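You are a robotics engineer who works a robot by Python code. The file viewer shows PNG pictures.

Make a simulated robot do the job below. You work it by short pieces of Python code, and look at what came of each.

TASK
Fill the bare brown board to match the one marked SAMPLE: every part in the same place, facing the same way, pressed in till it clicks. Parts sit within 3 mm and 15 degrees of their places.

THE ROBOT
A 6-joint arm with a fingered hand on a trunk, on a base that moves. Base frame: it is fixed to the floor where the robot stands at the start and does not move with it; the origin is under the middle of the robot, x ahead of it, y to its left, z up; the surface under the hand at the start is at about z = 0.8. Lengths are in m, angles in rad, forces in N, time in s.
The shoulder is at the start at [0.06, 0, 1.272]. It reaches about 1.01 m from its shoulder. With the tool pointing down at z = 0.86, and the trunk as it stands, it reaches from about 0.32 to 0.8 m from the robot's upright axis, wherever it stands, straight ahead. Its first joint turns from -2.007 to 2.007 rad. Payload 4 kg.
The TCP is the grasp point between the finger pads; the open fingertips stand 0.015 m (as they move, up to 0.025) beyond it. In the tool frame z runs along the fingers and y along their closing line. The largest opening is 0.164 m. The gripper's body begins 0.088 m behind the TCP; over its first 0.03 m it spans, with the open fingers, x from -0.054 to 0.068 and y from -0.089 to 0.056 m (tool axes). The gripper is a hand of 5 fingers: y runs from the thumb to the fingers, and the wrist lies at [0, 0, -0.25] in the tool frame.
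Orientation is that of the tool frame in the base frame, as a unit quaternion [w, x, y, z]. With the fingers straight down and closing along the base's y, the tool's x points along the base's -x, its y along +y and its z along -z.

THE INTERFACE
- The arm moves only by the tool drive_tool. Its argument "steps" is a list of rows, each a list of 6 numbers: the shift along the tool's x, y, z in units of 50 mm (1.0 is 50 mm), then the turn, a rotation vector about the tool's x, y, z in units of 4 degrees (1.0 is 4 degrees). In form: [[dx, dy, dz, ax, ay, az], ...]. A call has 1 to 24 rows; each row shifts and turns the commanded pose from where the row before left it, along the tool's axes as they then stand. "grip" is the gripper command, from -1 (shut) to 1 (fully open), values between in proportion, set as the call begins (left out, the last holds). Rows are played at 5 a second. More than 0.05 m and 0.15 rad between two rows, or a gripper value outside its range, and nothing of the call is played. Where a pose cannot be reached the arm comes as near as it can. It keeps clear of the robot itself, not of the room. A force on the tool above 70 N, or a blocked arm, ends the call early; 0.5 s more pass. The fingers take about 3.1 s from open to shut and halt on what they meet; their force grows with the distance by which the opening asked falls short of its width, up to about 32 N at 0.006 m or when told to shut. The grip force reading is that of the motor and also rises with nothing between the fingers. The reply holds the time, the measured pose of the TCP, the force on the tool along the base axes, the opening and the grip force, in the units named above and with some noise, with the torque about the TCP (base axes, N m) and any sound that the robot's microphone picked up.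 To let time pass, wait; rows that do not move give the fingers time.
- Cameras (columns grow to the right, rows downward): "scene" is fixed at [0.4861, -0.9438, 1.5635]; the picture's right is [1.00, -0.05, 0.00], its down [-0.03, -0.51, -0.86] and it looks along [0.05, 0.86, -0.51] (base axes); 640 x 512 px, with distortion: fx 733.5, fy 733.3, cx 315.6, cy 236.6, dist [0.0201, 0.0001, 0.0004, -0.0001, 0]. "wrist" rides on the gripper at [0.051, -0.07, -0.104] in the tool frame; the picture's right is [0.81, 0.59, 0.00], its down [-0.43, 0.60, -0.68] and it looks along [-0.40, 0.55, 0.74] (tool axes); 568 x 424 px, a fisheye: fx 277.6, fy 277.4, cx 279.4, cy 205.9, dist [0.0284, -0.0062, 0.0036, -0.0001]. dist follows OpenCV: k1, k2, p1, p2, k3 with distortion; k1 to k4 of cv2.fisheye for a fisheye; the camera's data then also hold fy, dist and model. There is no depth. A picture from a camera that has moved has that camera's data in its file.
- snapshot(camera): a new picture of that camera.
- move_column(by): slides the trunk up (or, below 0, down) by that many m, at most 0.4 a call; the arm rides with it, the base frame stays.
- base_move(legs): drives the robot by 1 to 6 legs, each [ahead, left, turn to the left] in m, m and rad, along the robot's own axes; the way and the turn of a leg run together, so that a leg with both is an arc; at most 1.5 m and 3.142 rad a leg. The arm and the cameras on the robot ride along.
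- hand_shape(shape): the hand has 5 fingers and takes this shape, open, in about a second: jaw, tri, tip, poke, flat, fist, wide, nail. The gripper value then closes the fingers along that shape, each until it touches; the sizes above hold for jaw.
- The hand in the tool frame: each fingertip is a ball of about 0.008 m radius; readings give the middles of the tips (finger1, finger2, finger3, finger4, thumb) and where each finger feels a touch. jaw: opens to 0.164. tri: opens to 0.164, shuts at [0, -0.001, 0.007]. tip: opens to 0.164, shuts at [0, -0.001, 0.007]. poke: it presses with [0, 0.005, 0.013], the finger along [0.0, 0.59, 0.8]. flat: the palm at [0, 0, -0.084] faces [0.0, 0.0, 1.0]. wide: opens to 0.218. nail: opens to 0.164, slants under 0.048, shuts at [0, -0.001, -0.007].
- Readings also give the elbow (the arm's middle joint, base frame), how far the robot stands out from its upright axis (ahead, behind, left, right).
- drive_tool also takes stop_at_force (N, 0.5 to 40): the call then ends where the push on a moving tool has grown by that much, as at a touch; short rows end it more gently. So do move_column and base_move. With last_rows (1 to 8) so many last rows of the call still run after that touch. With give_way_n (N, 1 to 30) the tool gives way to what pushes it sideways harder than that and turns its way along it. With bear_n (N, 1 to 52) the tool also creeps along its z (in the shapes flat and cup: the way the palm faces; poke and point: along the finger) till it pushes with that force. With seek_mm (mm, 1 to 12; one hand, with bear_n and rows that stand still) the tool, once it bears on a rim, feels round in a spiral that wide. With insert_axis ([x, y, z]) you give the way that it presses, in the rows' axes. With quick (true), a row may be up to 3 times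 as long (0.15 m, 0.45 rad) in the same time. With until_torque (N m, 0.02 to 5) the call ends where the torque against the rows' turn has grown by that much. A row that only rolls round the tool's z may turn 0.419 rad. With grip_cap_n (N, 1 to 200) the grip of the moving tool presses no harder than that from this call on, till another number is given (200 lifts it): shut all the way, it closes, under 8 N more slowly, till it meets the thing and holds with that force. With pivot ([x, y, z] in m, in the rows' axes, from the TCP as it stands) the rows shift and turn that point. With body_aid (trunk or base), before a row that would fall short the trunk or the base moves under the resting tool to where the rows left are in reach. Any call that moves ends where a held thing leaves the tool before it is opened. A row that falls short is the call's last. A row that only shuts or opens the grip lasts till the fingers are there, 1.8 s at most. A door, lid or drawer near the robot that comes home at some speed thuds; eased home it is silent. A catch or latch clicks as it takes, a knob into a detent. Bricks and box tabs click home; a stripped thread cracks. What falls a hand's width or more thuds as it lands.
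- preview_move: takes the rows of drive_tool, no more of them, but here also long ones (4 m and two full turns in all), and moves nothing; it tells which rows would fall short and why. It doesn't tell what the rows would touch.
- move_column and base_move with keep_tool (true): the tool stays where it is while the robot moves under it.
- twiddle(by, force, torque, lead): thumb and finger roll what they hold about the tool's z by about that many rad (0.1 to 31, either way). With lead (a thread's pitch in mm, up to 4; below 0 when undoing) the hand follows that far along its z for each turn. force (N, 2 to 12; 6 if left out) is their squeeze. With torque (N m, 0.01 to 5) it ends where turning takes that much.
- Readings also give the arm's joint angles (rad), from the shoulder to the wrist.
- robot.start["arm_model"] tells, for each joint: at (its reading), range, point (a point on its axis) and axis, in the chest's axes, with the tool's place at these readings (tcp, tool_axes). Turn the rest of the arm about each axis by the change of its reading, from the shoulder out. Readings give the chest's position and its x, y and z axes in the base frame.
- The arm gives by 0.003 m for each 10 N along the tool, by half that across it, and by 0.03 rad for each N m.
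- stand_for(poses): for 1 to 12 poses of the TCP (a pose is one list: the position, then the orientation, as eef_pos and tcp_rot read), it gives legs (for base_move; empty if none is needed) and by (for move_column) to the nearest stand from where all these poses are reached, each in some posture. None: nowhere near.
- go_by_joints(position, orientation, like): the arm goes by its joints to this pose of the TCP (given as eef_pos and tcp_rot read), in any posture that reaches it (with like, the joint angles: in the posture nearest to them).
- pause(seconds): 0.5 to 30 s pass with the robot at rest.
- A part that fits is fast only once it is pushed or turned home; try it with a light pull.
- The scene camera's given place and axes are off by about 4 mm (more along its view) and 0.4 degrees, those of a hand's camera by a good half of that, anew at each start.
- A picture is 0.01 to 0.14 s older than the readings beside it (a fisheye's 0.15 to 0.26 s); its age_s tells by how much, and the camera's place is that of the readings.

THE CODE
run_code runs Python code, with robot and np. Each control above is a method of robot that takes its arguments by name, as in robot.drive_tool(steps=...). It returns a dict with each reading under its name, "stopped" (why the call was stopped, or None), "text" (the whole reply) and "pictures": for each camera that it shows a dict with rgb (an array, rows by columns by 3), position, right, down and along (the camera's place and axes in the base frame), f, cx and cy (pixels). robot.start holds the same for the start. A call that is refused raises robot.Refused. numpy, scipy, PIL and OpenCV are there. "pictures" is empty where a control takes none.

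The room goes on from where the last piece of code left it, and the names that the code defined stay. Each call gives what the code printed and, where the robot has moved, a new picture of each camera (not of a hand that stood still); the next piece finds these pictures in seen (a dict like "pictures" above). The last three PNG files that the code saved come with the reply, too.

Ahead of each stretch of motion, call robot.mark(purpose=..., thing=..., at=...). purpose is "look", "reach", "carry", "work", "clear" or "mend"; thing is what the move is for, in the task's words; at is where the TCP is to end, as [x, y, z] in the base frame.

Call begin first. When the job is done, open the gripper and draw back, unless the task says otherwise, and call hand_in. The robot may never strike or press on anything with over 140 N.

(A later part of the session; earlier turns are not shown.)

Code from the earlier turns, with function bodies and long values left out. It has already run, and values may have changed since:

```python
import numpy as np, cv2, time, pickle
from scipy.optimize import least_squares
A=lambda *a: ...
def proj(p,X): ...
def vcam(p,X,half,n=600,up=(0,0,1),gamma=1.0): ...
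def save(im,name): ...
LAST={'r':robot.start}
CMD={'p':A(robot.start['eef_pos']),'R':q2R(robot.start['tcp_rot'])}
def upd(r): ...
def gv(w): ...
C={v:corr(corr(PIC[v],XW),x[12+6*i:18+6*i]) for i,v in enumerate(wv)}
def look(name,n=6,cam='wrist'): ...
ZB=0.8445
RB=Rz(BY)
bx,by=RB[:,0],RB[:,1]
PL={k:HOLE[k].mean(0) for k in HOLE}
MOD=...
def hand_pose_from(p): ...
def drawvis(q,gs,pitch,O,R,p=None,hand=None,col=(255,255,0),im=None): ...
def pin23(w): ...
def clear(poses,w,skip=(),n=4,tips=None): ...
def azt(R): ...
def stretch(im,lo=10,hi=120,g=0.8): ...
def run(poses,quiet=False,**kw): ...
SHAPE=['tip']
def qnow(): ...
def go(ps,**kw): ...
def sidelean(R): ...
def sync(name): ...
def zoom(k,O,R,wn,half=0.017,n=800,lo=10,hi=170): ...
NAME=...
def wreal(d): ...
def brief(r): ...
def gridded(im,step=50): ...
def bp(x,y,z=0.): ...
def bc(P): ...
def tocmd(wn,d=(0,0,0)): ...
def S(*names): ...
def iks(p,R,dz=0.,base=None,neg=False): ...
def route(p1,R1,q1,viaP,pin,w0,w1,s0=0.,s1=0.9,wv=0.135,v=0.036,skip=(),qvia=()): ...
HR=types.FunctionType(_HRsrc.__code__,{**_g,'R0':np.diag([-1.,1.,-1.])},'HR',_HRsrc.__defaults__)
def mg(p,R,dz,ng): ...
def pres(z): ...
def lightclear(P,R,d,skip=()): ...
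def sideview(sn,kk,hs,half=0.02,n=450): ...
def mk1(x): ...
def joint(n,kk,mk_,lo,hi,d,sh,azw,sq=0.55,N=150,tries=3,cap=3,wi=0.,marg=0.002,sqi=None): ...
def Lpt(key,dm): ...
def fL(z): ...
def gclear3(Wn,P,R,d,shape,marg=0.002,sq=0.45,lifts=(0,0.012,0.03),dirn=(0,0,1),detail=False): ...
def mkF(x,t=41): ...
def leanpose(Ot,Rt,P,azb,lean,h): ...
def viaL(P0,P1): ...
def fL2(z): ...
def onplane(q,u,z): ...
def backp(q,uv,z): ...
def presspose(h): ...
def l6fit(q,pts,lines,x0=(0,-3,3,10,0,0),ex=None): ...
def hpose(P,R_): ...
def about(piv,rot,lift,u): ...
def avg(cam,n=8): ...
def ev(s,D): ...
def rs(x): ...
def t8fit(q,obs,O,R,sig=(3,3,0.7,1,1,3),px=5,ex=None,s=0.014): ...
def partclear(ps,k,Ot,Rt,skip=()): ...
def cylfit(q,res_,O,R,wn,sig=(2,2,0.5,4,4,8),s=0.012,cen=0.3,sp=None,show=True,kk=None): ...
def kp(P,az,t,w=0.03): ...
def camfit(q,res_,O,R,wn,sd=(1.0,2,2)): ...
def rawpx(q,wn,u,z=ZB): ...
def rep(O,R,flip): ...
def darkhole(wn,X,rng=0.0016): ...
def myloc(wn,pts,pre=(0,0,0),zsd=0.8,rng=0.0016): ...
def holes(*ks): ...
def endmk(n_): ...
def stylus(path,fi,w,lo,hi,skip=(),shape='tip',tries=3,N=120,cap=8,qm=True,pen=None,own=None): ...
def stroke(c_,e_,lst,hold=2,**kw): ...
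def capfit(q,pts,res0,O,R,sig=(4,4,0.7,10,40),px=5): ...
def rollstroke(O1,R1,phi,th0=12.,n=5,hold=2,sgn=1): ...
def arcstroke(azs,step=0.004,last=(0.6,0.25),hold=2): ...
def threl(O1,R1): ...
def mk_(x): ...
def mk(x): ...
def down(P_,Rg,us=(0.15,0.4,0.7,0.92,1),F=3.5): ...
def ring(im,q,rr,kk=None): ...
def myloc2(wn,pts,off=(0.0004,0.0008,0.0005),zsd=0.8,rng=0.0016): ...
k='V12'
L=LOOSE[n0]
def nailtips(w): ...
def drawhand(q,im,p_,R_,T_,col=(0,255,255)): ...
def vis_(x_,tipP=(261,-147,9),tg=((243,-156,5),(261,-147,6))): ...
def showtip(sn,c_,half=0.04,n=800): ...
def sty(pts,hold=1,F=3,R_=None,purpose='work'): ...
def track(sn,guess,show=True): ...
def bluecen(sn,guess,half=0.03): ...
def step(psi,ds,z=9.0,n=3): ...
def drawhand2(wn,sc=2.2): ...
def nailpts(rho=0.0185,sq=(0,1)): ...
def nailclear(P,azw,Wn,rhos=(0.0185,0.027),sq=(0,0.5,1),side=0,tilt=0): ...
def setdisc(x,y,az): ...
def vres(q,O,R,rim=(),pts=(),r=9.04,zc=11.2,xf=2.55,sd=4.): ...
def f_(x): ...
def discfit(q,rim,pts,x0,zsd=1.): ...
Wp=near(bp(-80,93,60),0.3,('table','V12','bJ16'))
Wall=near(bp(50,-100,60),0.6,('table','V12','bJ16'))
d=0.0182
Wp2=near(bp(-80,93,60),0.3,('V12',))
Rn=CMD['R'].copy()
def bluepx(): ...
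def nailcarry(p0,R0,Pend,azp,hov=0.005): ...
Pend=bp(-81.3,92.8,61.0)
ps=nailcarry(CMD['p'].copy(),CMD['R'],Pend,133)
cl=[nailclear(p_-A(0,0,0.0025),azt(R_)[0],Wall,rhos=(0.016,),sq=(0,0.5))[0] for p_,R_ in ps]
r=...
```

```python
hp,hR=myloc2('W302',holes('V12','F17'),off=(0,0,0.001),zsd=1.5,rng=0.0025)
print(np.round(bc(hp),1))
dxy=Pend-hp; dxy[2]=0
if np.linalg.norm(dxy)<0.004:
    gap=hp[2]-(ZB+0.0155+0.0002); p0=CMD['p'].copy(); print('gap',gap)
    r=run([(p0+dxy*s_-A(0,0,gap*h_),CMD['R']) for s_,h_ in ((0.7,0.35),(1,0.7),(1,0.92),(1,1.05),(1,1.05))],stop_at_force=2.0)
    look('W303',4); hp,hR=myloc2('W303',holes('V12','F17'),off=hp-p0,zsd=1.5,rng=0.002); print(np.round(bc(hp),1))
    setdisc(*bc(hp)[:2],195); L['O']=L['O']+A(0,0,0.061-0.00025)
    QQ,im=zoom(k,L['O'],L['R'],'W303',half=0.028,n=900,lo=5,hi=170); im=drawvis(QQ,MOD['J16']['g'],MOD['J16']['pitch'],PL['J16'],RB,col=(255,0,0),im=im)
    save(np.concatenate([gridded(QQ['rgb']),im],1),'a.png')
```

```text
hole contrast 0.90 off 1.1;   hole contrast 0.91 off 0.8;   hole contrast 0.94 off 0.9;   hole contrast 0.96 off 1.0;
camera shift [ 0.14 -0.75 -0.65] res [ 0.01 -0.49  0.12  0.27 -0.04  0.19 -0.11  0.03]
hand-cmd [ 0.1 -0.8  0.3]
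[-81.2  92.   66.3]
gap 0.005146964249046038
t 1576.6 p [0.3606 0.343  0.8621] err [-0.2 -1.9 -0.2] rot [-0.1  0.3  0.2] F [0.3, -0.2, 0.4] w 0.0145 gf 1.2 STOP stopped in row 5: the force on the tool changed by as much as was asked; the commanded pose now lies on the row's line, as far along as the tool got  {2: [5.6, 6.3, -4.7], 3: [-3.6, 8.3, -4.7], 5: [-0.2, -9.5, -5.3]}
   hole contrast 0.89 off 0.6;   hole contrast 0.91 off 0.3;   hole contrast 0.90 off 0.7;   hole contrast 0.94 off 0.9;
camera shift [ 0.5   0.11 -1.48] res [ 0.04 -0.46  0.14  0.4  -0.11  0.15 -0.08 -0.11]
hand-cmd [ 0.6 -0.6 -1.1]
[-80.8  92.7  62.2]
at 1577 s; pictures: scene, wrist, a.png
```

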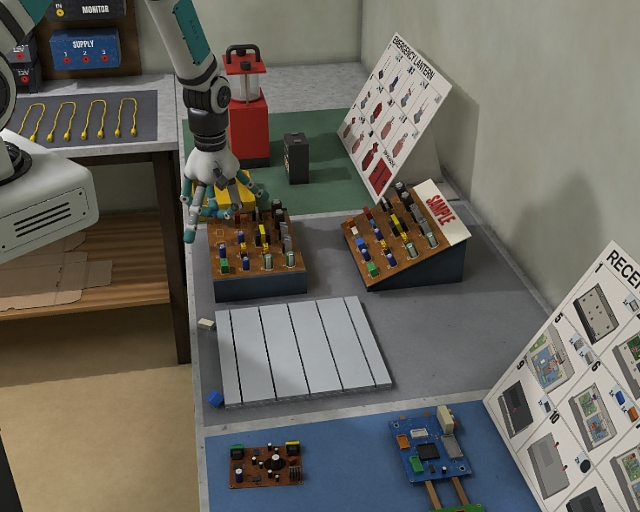

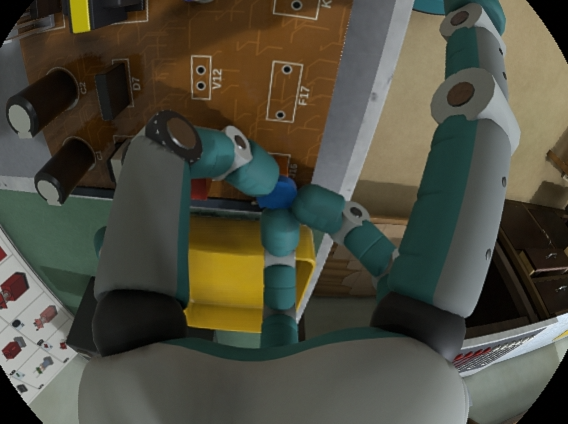

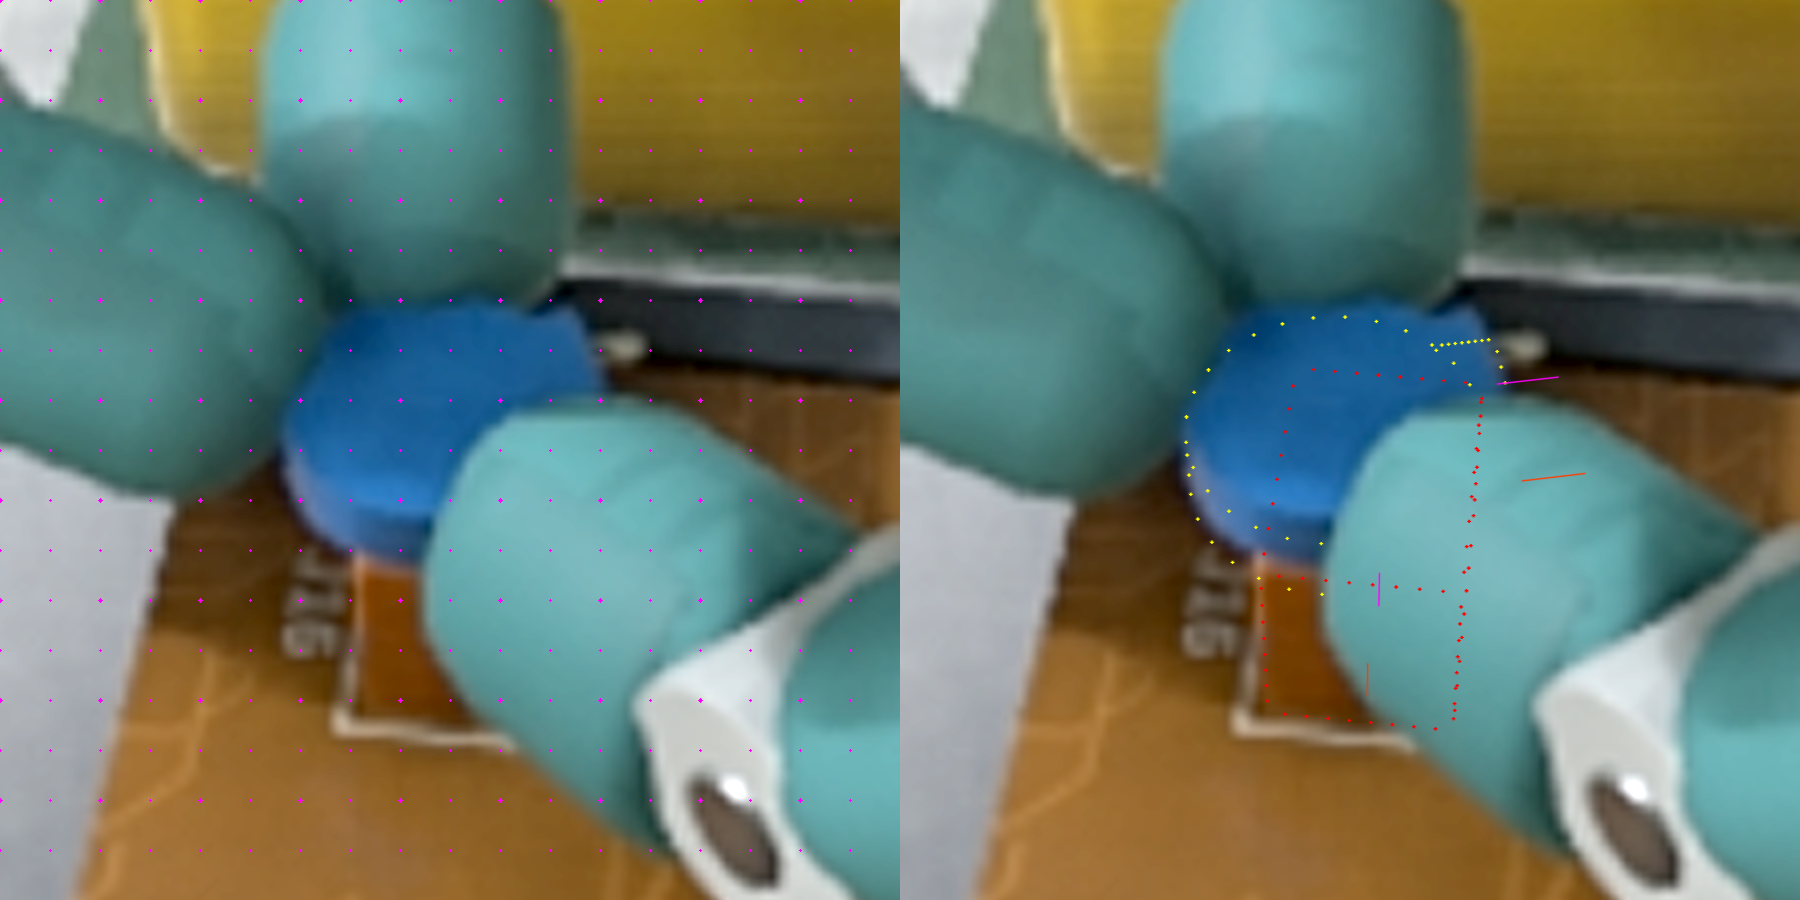

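```python
p0=CMD['p'].copy(); Rn=CMD['R']
robot.mark(purpose='clear',thing=NAME[k],at=list(p0+A(0,0,0.03)))
r=run([(p0-A(0,0,0.0005),Rn)]*4+[(p0+A(0,0,0.002),Rn),(p0+A(0,0,0.008),Rn)],grip=gv(0.03))
look('W304',6); hp,hR=myloc2('W304',holes('V12','F17'),off=(0.0005,-0.0005,-0.0003),zsd=1.5,rng=0.002); print(np.round(bc(hp),1))
setdisc(-81.2,94.2,195); L['O']=L['O']+A(0,0,0.061-0.00025)
QQ,im=zoom(k,L['O'],L['R'],'W304',half=0.028,n=900,lo=5,hi=170); im=drawvis(QQ,MOD['J16']['g'],MOD['J16']['pitch'],PL['J16'],RB,col=(255,0,0),im=im)
save(np.concatenate([gridded(QQ['rgb']),im],1),'a.png')
```

```text
t 1579.3 p [0.3602 0.3434 0.8706] err [-0.6 -1.5  0.3] rot [-0.1  0.2  0.2] F [0.3, -0.5, -0.5] w 0.03 gf 0.0   
   hole contrast 0.89 off 1.2;   hole contrast 0.91 off 0.8;   hole contrast 0.91 off 0.9;   hole contrast 0.96 off 1.0;
camera shift [ 0.03 -0.82 -0.51] res [ 0.07 -0.48  0.06  0.36 -0.1   0.09 -0.04  0.02]
hand-cmd [ 0.5 -1.3 -0.8]
[-81.   92.1  70.5]
at 1579 s; pictures: scene, wrist, a.png
```

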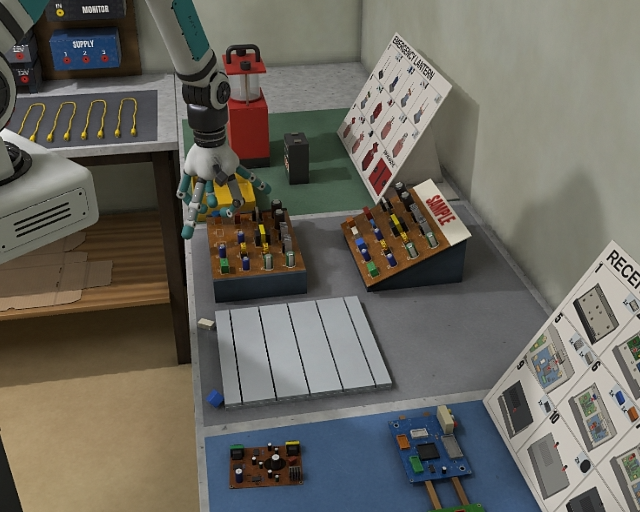

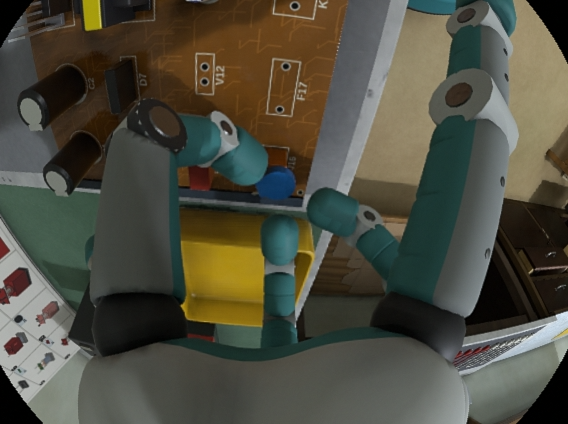

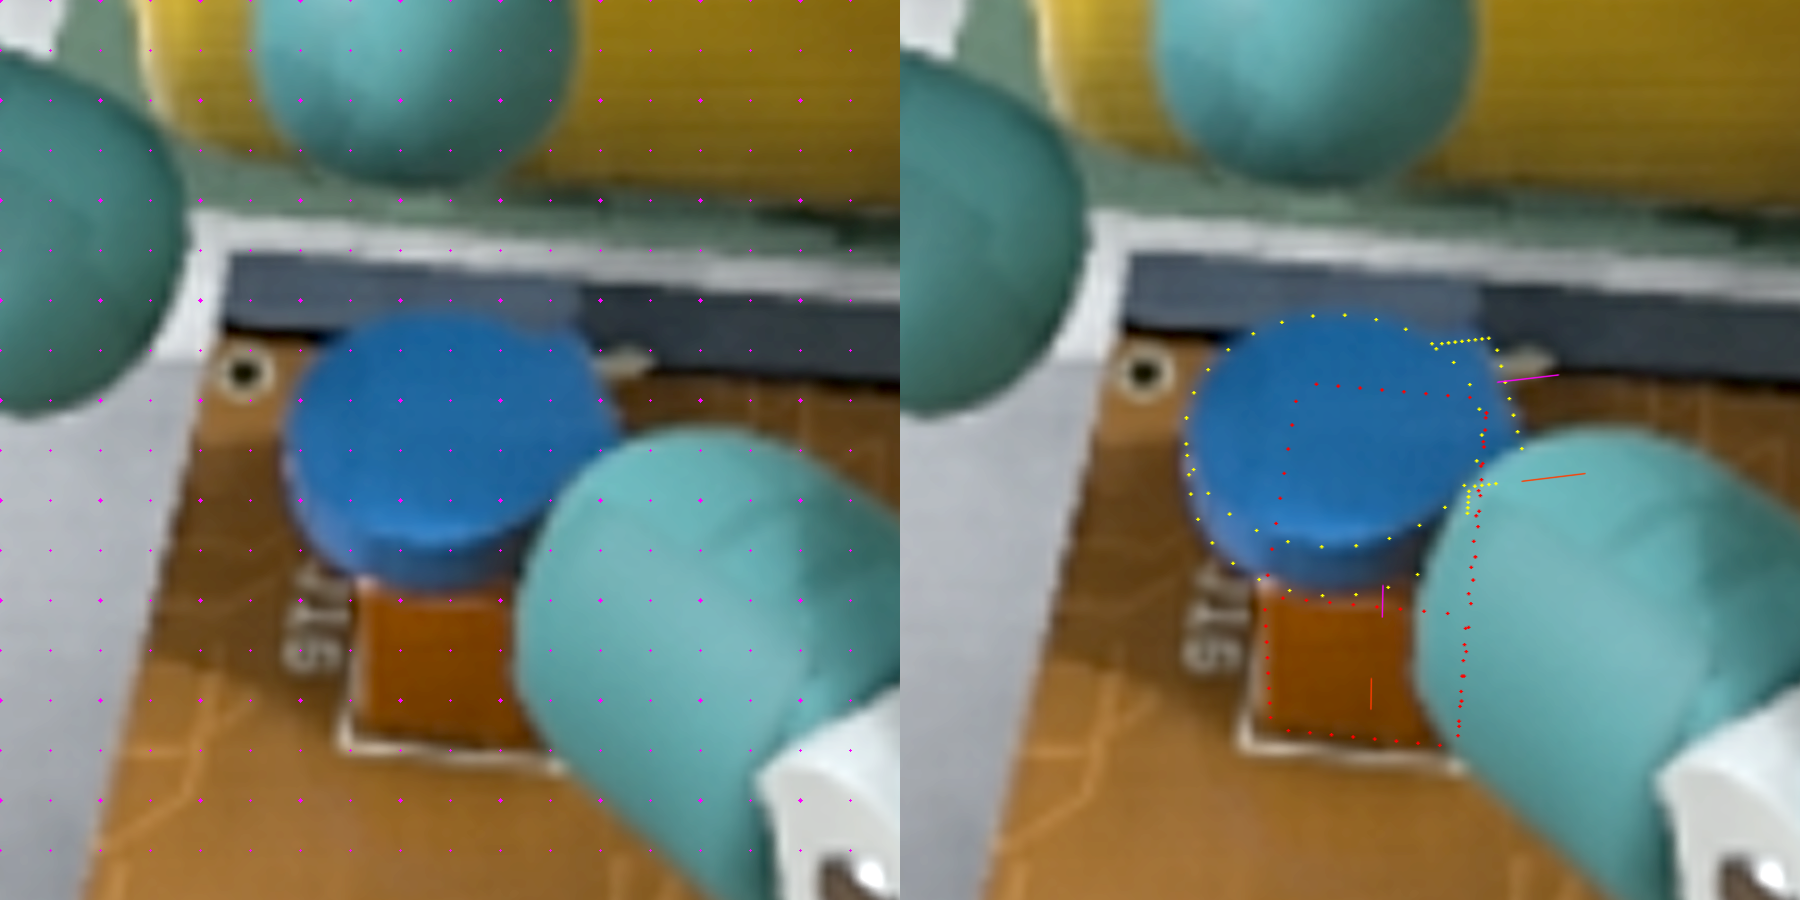

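```python
def discfit(q,rim,pts,x0,zsd=1.,z0=0.):
    def f_(x):
        setdisc(x[0],x[1],x[2]); L['O']=L['O']+A(0,0,(x[3]+z0)/1e3); return np.r_[vres(q,L['O'],L['R'],rim,pts,r=9.08,zc=11.1),x[3]/zsd]
    so=least_squares(f_,np.r_[x0,0]); f_(so.x); print(np.round(so.x,1),np.round(so.fun,1)); return so.x
xd=discfit(QQ,[(287,435),(322,355),(430,311),(490,318),(335,512),(420,543),(500,527)],[((2.4,5.7,0),(578,320)),((0,4,-4),(654,360))],(-81.2,94.2,195),zsd=0.2,z0=60.75)
Os,Rs=L['O'].copy(),L['R'].copy(); cdisc=Os+Rs[:,2]*0.0111; print(np.round(bc(cdisc),1))
SHAPE[0]='tip'; wo=wreal(d+0.005); pin=pin23(wo); print(wo)
for dz_az in (0,-5,-10):
  for tl in (-50,-53,-56):
    a_=xd[2]-180+6.9+dz_az; P_=cdisc+A(0,0,0.0008); R_=HR(a_,tl,0)
    print(dz_az,tl,mg(P_-R_@pin,R_,0,False),gclear3(Wp2,P_,R_,d,'tip',marg=0.0025,sq=0.45,lifts=(0,0.006),detail=True)[:3])
SHAPE[0]='nail'
```

```text
[-81.2  94.5 199.8  -0. ] [-0.  -0.7 -0.1  0.2 -0.1  0.3 -0.7  1.5  0.9 -1.2 -0.9 -0. ]
[-81.1  94.6  63.5]
0.04592582511058183
0 -50 -0.09(q6) [(-18.6, 'board', 'f4.0s'), (-1.9, 'bJ16', 'f3.0s'), (8.0, 'bC19', 'f4.0')]
0 -53 -0.08(q6) [(-20.4, 'board', 'f4.0s'), (-1.9, 'bJ16', 'f3.0s'), (8.1, 'table', 'th.1')]
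0 -56 -0.06(q6) [(-22.2, 'board', 'f4.0s'), (-1.9, 'bJ16', 'f3.0s'), (5.3, 'table', 'th.1')]
-5 -50 -0.13(q6) [(-8.8, 'board', 'f4.0s'), (-1.6, 'bJ16', 'f3.0s'), (11.1, 'table', 'th.1')]
-5 -53 -0.11(q6) [(-10.6, 'board', 'f4.0s'), (-1.6, 'bJ16', 'f3.0s'), (8.1, 'table', 'th.1')]
-5 -56 -0.09(q6) [(-12.5, 'board', 'f4.0s'), (-1.6, 'bJ16', 'f3.0s'), (5.3, 'table', 'th.1')]
-10 -50 -0.10(q6) [(-1.3, 'bJ16', 'f3.0s'), (0.9, 'board', 'f4.0s'), (11.1, 'table', 'th.1')]
-10 -53 -0.12(q6) [(-1.3, 'bJ16', 'f3.0s'), (-0.9, 'board', 'f4.0s'), (8.1, 'table', 'th.1')]
-10 -56 -0.14(q6) [(-2.9, 'board', 'f4.0s'), (-1.3, 'bJ16', 'f3.0s'), (5.3, 'table', 'th.1')]
at 1579 s; pictures: none, as the robot has not moved
```

```python
SHAPE[0]='tip'
for azb in (-8,-4,0,3,6,9):
  for tl in (-52,-55):
    P_=bp(-81.5,93.2,64.3); R_=HR(azb+6.9,tl,0); p_=P_-R_@pin
    print(azb,tl,np.round(iks(p_,R_)[0][4:],2),mg(p_,R_,0,False),mg(p_,R_,0,True),[c for c in gclear3(Wp2,P_,R_,d,'tip',marg=0.0025,sq=0.45,lifts=(0,0.006),detail=True) if c[1]!='bJ16'][:3])
for tl in (35,38):
    R_=HR(186.9,tl,0); p_=PL['V12']+A(0,0,0.0111)-R_@pin23(0.035)
    print('ins',tl,np.round(iks(p_,R_)[0],2),np.round(iks(p_,R_,neg=True)[0][4:],2),[mg(p_,R_,dz,True) for dz in (0,-0.05,-0.1)])
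SHAPE[0]='nail'
print([(az,nailclear(bp(-81.2,93.5,61),az+6.9,Wp,rhos=(0.016,0.023),sq=(0,0.5))[0]) for az in (112,115,118,121,136,140,143)])
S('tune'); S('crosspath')
```

```text
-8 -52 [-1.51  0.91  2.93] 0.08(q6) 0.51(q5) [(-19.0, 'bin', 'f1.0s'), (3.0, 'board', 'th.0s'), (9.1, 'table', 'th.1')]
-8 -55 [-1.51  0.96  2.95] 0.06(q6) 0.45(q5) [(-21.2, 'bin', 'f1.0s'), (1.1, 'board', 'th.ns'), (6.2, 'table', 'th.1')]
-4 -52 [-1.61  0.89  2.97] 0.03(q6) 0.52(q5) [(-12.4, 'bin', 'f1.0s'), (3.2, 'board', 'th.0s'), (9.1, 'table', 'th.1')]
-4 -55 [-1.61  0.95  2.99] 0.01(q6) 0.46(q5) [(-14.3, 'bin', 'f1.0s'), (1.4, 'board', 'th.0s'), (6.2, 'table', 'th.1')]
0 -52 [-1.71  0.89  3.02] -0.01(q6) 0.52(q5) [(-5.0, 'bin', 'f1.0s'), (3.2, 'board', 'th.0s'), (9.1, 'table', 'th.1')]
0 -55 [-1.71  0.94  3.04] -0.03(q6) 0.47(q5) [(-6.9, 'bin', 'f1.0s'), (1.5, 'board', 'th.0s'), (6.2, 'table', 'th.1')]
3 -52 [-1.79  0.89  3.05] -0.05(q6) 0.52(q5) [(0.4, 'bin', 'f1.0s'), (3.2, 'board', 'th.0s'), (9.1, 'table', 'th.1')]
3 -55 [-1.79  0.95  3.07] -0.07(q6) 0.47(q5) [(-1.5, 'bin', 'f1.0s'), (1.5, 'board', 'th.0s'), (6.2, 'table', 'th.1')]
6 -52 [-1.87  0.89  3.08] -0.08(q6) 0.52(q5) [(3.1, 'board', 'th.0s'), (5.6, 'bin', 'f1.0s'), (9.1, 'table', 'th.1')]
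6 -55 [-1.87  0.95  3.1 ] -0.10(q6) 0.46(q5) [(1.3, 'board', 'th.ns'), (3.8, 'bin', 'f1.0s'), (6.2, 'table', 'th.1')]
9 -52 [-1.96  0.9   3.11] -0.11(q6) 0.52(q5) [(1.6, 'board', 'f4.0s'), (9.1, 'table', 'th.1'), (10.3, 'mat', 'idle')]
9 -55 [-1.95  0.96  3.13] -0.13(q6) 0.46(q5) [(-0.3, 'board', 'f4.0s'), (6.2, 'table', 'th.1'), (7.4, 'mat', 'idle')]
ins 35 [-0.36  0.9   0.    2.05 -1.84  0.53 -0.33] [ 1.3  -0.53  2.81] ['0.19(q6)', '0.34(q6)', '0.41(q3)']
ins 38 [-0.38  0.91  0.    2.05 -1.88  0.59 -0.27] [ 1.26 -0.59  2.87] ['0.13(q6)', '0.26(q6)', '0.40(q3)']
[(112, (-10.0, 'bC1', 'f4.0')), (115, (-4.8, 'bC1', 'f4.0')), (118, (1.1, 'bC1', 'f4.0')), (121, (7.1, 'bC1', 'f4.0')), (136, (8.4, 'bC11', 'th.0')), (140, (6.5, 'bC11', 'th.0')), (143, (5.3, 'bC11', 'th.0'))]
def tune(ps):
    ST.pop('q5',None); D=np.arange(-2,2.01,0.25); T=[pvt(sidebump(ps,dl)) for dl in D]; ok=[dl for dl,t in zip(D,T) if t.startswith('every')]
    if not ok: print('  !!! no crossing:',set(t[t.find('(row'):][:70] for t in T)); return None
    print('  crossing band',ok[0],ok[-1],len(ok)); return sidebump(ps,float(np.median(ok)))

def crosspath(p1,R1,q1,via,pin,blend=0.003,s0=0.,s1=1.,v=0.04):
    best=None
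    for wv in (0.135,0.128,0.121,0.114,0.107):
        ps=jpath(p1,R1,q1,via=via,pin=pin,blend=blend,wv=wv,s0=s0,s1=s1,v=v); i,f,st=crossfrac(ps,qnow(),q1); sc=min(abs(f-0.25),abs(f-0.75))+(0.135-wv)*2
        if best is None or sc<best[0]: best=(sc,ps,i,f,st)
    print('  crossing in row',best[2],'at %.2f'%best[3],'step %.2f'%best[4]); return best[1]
at 1579 s; pictures: none, as the robot has not moved
```

```python
sync('W304'); a0=azt(CMD['R'])[0]
c1=bp(-81.1,94.0,61.9); c2=bp(-81.7,92.7,62.1); p0=CMD['p'].copy()
robot.mark(purpose='mend',thing=NAME[k],at=list(c2))
r=run([(p0+(c1-p0)*A(s_,s_,h_),HR(a0+3*s_,0,0)) for s_,h_ in ((0.6,0.35),(1,0.75),(1,1),(1,1))],grip=gv(0.026),quiet=True)
r=upd(robot.drive_tool(steps=[[0]*6]*5,grip=-1,grip_cap_n=1.2)); brief(r)
if 0.012<r['width']<0.02:
    r=run([(c1+(c2-c1)*s_,HR(a0+3-14*s_,0,0)) for s_ in (0.2,0.55,0.85,1,1)])
    Rn=CMD['R']; r=run([(c2-A(0,0,0.0003),Rn)]*4+[(c2+A(0,0,0.002),Rn),(c2+A(0,0,0.009),Rn)],grip=gv(0.03))
look('W305',6); hp,hR=myloc2('W305',holes('V12','F17'),off=(0,0,0),zsd=1.5,rng=0.002); print(np.round(bc(hp),1))
setdisc(-81.7,93.2,186); L['O']=L['O']+A(0,0,0.061-0.00025)
QQ,im=zoom(k,L['O'],L['R'],'W305',half=0.028,n=900,lo=5,hi=170); im=drawvis(QQ,MOD['J16']['g'],MOD['J16']['pitch'],PL['J16'],RB,col=(255,0,0),im=im)
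save(np.concatenate([gridded(QQ['rgb']),im],1),'a.png')
```

```text
t 1582.5 p [0.3583 0.3445 0.8597] err [-2.6 -1.  -1.2] rot [-0.3  0.4 -0.1] F [0.22, 0.12, 0.35] w 0.0144 gf 1.0   {2: [3.1, 5.1, -6.8], 3: [-2.8, 5.8, -5.7], 5: [-1.2, -12.9, -6.1]}
t 1583.8 p [0.3586 0.3448 0.8612] err [-1.9  0.7  0.1] rot [-0.3  0.5  0.1] F [-0.7, 0.8, 0.1] w 0.0144 gf 1.6   {2: [2.8, 4.9, -6.6], 3: [-4.7, 6.4, -3.1], 5: [-0.7, -11.8, -5.8]}
t 1586.3 p [0.3591 0.3425 0.8697] err [-1.4 -1.6 -0.4] rot [-0.4  0.4  0.3] F [-0.6, 0.5, 0.0] w 0.0293 gf 0.2   
   hole contrast 0.89 off 0.2;   hole contrast 0.89 off 0.8;   hole contrast 0.95 off 0.6;   hole contrast 0.94 off 0.4;
camera shift [-0.09  0.69 -0.53] res [-0.08 -0.5   0.2   0.38 -0.06  0.14 -0.06 -0.03]
hand-cmd [-0.1  0.7 -0.5]
[-81.7  93.4  70.6]
at 1586 s; pictures: scene, wrist, a.png
```

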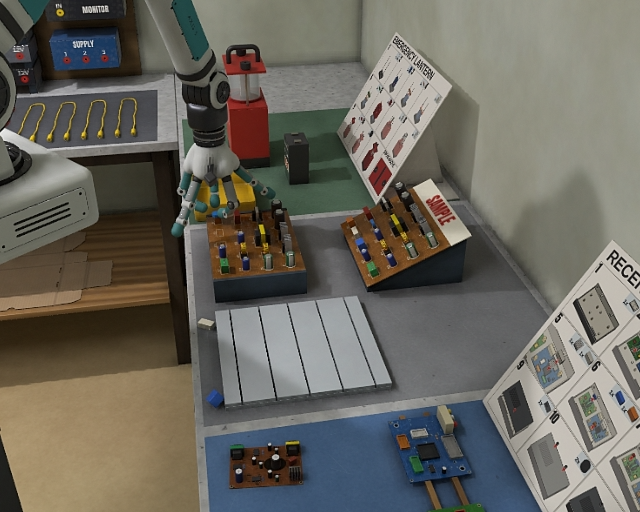

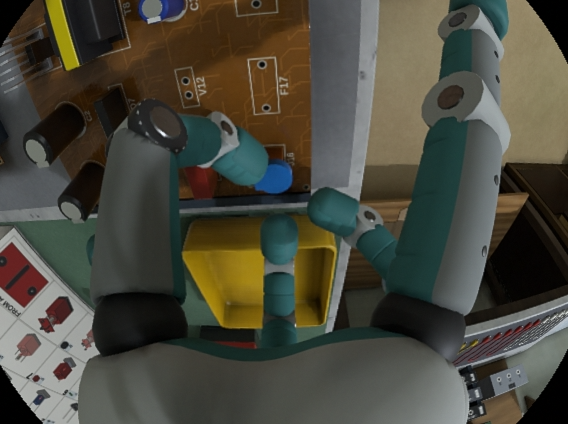

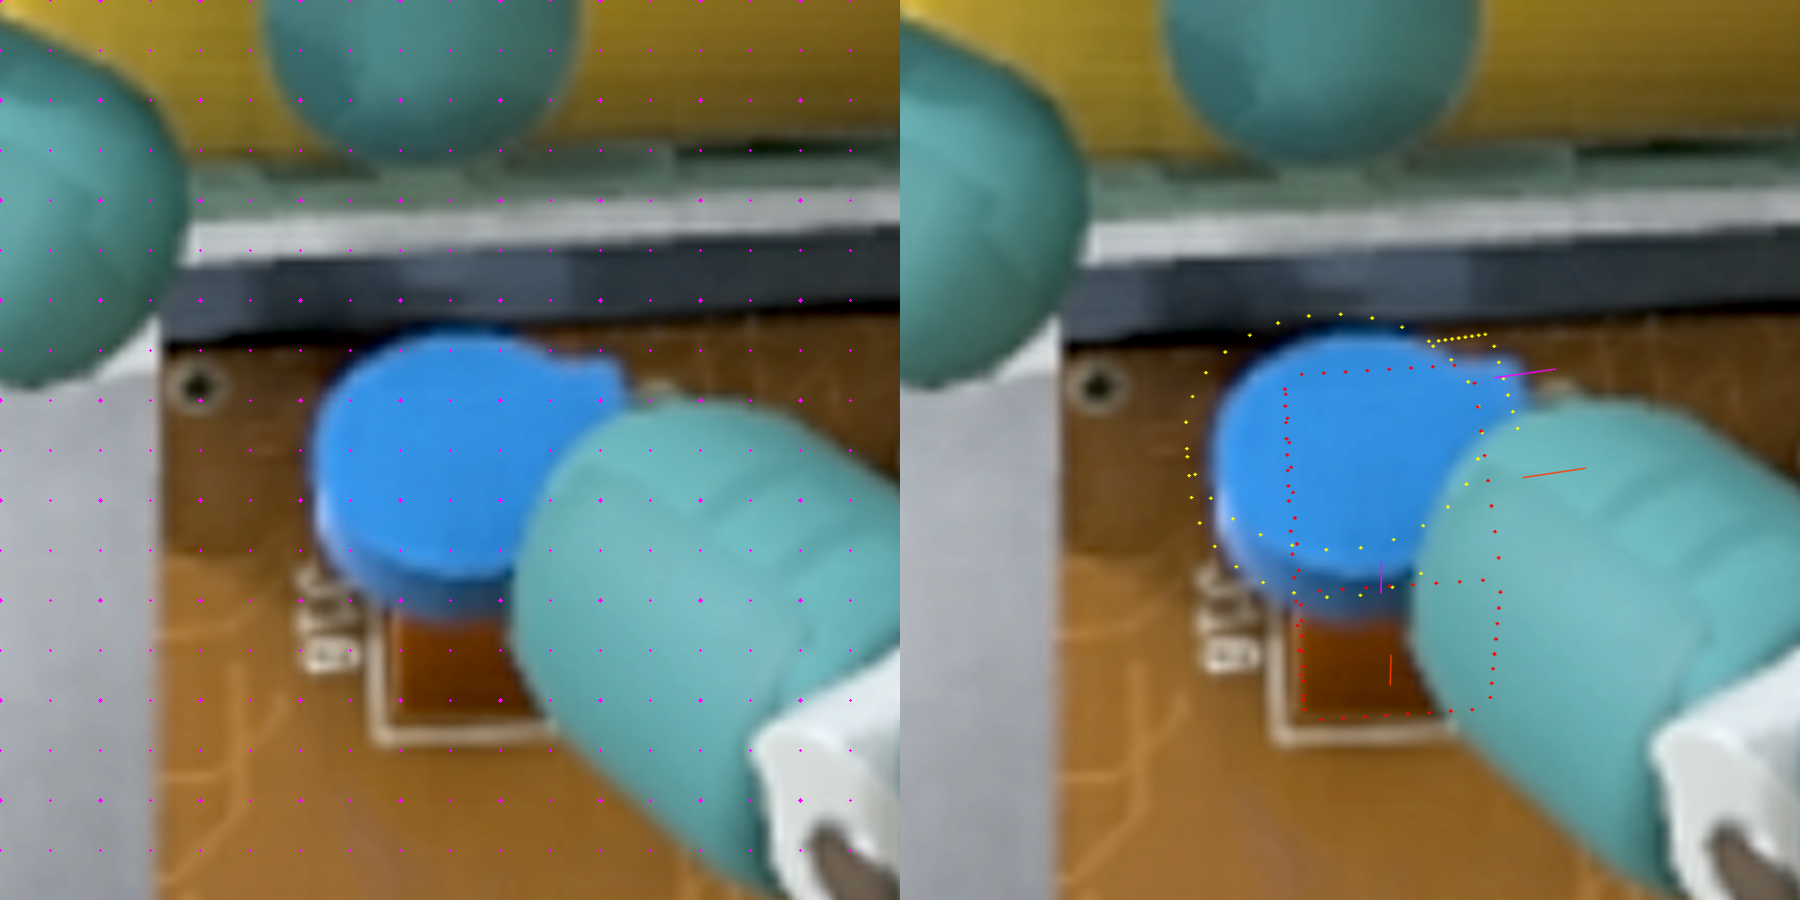

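```python
xd=discfit(QQ,[(313,460),(345,375),(450,331),(520,342),(355,540),(450,578),(500,574)],[((2.4,5.7,0),(617,358))],(-80.2,91.4,184),zsd=0.2,z0=60.75)
Os,Rs=L['O'].copy(),L['R'].copy(); cdisc=Os+Rs[:,2]*0.0111
sync('W305'); p0=CMD['p'].copy(); Rn=CMD['R']
pl=[(p0+A(0,0,h)-bx*b_,Rn) for h,b_ in ((0.010,0.001),(0.026,0.006),(0.036,0.012))]
SHAPE[0]='tip'; print('open',clear([pl[-1]],0.164,n=4))
for tl in (-50,-52,-54):
    R_=HR(xd[2]-180+6.9+1,tl,0); print(tl,gclear3(Wp2,cdisc+A(0,0,0.001)+by*0.0008,R_,d,'tip',marg=0.0025,sq=0.45,lifts=(0,0.006),detail=True)[:4])
SHAPE[0]='nail'
```

```text
[-80.2  91.3 185.4   0. ] [-0.5  0.6  1.2  0.8  0.   0.9  0.9  0.4 -0.4  0.2]
open [(25.3, 'bC13', 'th.n', 0), (36.5, 'bC1', 'f4.0', 0), (39.1, 'bT8', 'th.0', 0), (45.3, 'board', 'th.n', 0)]
-50 [(-0.8, 'bJ16', 'f2.0s'), (2.8, 'board', 'th.0s'), (6.2, 'bin', 'f1.0s'), (11.3, 'table', 'th.1')]
-52 [(-0.8, 'bJ16', 'f2.0s'), (1.7, 'board', 'th.0s'), (5.0, 'bin', 'f1.0s'), (9.3, 'table', 'th.1')]
-54 [(-0.8, 'bJ16', 'f2.0s'), (0.5, 'board', 'th.0s'), (3.8, 'bin', 'f1.0s'), (7.4, 'table', 'th.1')]
at 1586 s; pictures: none, as the robot has not moved
```

```python
robot.mark(purpose='reach',thing=NAME[k],at=list(cdisc))
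r=run(pl,quiet=True); r=upd(robot.hand_shape(shape='tip')); SHAPE[0]='tip'; brief(r)
tl=-53; Rb=HR(xd[2]-180+6.9+0.5,tl,0); pin=pin23(wo); Pp=cdisc+A(0,0,0.001)+by*0.0008
Ph=Pp+A(0,0,0.011)-bx*0.003; pb=Ph-Rb@pin; qb,mb=iks(pb,Rb,neg=True); print(np.round(qb,2),np.round(qnow(),2))
P0=CMD['p']+CMD['R']@pin; print(np.round(bc(P0)))
ps=route(pb,Rb,qb,[(0.25,P0+A(0,0,0.012)-bx*0.008),(0.6,Ph+A(0,0,0.04)-bx*0.02),(0.88,Ph+A(0,0,0.012)-bx*0.008)],pin,0.164,wo,s0=0.0,s1=0.88,wv=0.135,v=0.03)
if ps:
    for p_,R_ in ps: print(np.round(azt(R_)),round(sidelean(R_)),end=' | ')
```

```text
t 1588.3 p [0.3478 0.3413 0.9061] err [-0.7 -2.1  0.5] rot [-0.3  0.5  0.3] F [-0.5, 0.6, 0.4] w 0.1565 gf 0.1   
[-0.68  1.08  0.    2.01  1.28 -0.91 -0.06] [-0.27  0.8   0.    1.87  0.    0.48 -1.19]
[-107.  115.  100.]
  crossing band 0.0 0.5 3
19 rows every row is in reach [(4.5, 'V12', 'f3.0', 18), (8.6, 'board', 'th.0', 18), (8.9, 'bJ16', 'f2.0', 18), (13.9, 'bin', 'f1.0', 18)]
[126.  -1.] -1 | [121.  -3.] -2 | [114.  -5.] -3 | [106.  -8.] -4 | [ 99. -10.] -5 | [ 92. -12.] -5 | [ 85. -15.] -6 | [ 77. -17.] -6 | [ 70. -20.] -7 | [ 63. -23.] -7 | [ 56. -26.] -7 | [ 49. -29.] -7 | [ 42. -33.] -7 | [ 35. -37.] -6 | [ 29. -41.] -5 | [ 23. -46.] -4 | [ 17. -50.] -2 | [ 13. -53.] 0 | [ 13. -53.] 0 |
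at 1588 s; pictures: scene, wrist
```

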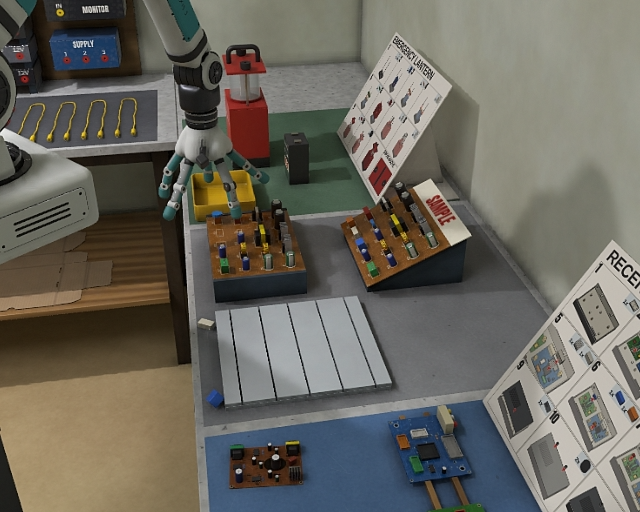

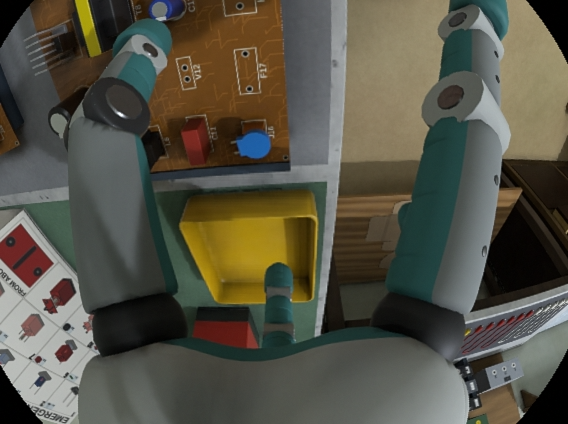

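```python
look('W306',8); hp,hR=myloc2('W306',holes('V12','F17'),off=(0,0,0),zsd=1.5,rng=0.002)
QQ,im=zoom(k,L['O'],L['R'],'W306',half=0.022,n=900,lo=5,hi=200)
save(np.concatenate([gridded(QQ['rgb']),im],1),'a.png')
```

```text
hole contrast 1.00 off 1.1;   hole contrast 0.99 off 0.6;   hole contrast 1.00 off 0.7;   hole contrast 0.99 off 0.8;
camera shift [ 0.35 -0.72  0.17] res [-0.1  -0.41  0.07  0.27 -0.04  0.15  0.05 -0.01]
hand-cmd [ 0.4 -0.7  0.2]
at 1588 s; pictures: a.png
```

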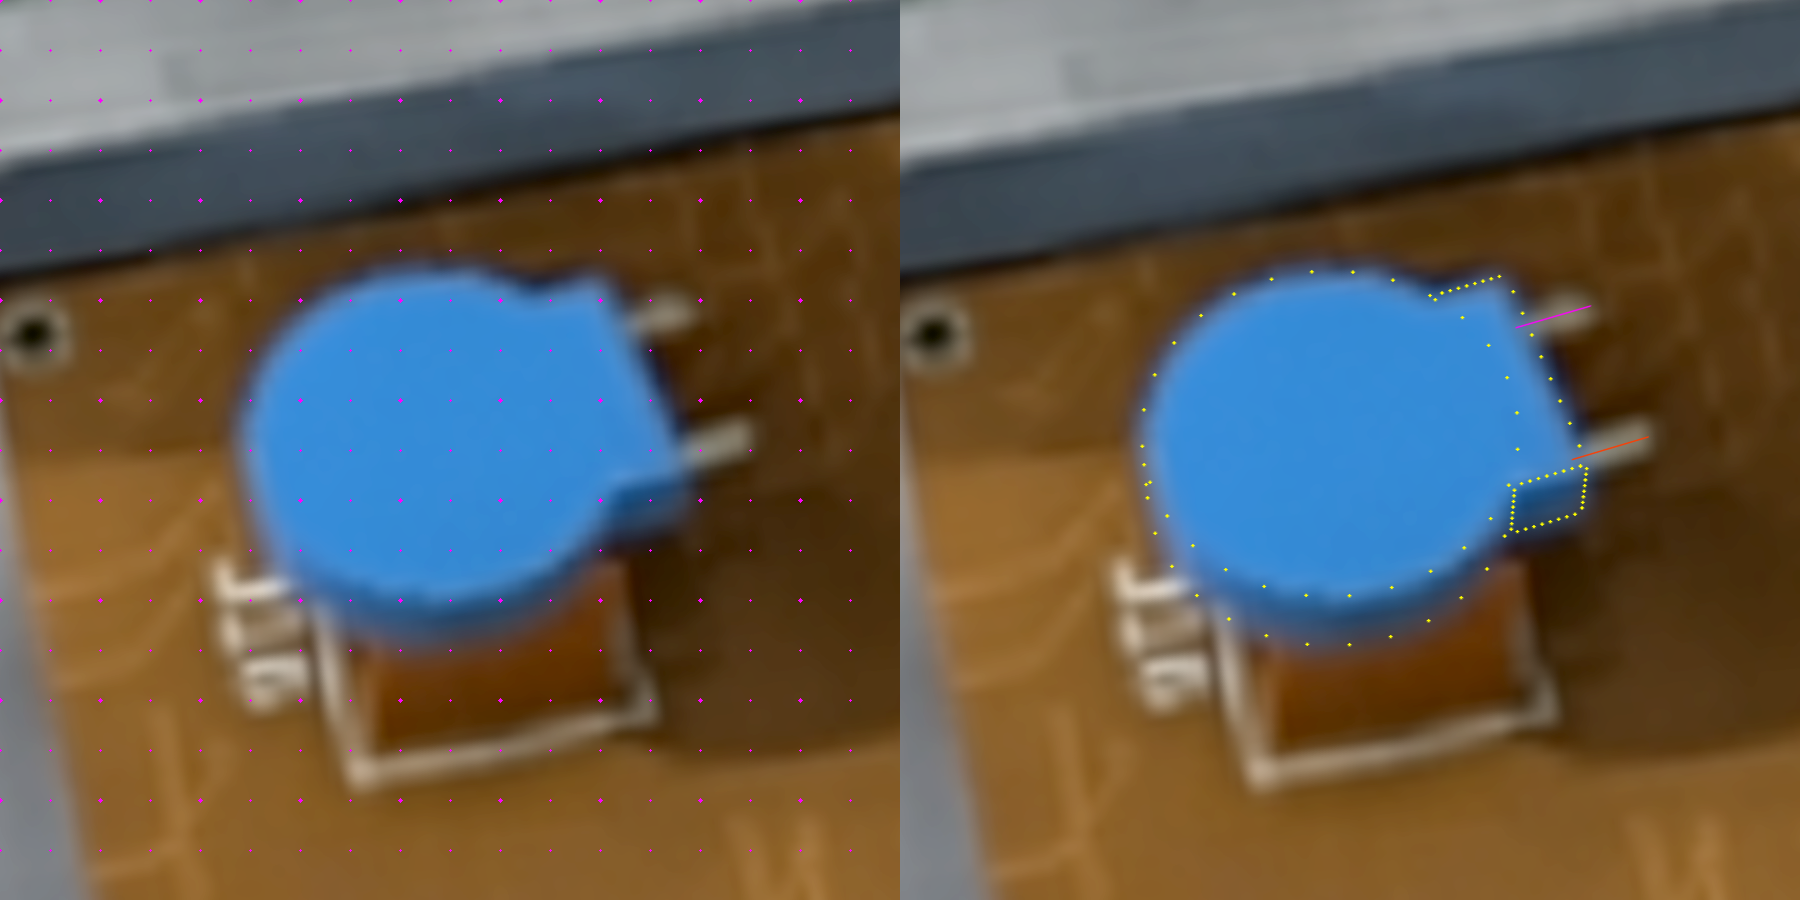

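```python
robot.mark(purpose='reach',thing=NAME[k],at=list(ps[-1][0]))
r=go(ps+[ps[-1]]*2,grip=gv(wo),grip_cap_n=4)
look('W307',8); print(np.round(RB.T@(hand_pose_from(C['W307'])[0]-CMD['p'])*1e3,1)); tocmd('W307')
QQ,im=zoom(k,Os,Rs,'W307',half=0.028,n=900,lo=5,hi=190); im=drawvis(QQ,MOD['J16']['g'],MOD['J16']['pitch'],PL['J16'],RB,col=(255,0,0),im=im)
save(np.concatenate([gridded(QQ['rgb']),im],1),'a.png')
look('S151',10,'scene')
def scenetips(sn,c_,half=0.04,n=800,parts=()):
    q=vcam(C[sn],c_,half,n); q['rgb']=stretch(q['rgb'],5,190,0.75); im=q['rgb'].copy()
    for kk,O_,R_ in parts: im=drawvis(q,MOD[kk]['g'],MOD[kk]['pitch'],O_,R_,im=im)
    for X in CMD['p']+A(LAST['r']['fingertips'])[[1,2,4]]@CMD['R'].T:
        u=proj(q,X[None])[0]; cv2.circle(im,(int(u[0]),int(u[1])),int(0.008/half*n/2),(255,0,0),1)
    return q,np.concatenate([gridded(q['rgb']),im],1)
q2,im=scenetips('S151',cdisc-bx*0.012,parts=[(k,Os,Rs)]); save(im,'b.png')
```

```text
t 1592.8 p [0.3388 0.3365 0.8587] err [-0.2 -2.3 -0.1] rot [-0.3  0.2  0. ] F [0.29, 0.31, 0.56] w 0.0462 gf 0.0   
  q [-0.681, 1.068, 0.0, 2.026, 1.276, -0.906, -0.054]
[-1.4 -2.4  0.4]
moved [ 1.1  2.6 -0.4] [0. 0. 0.]
at 1593 s; pictures: scene, wrist, a.png, b.png
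```

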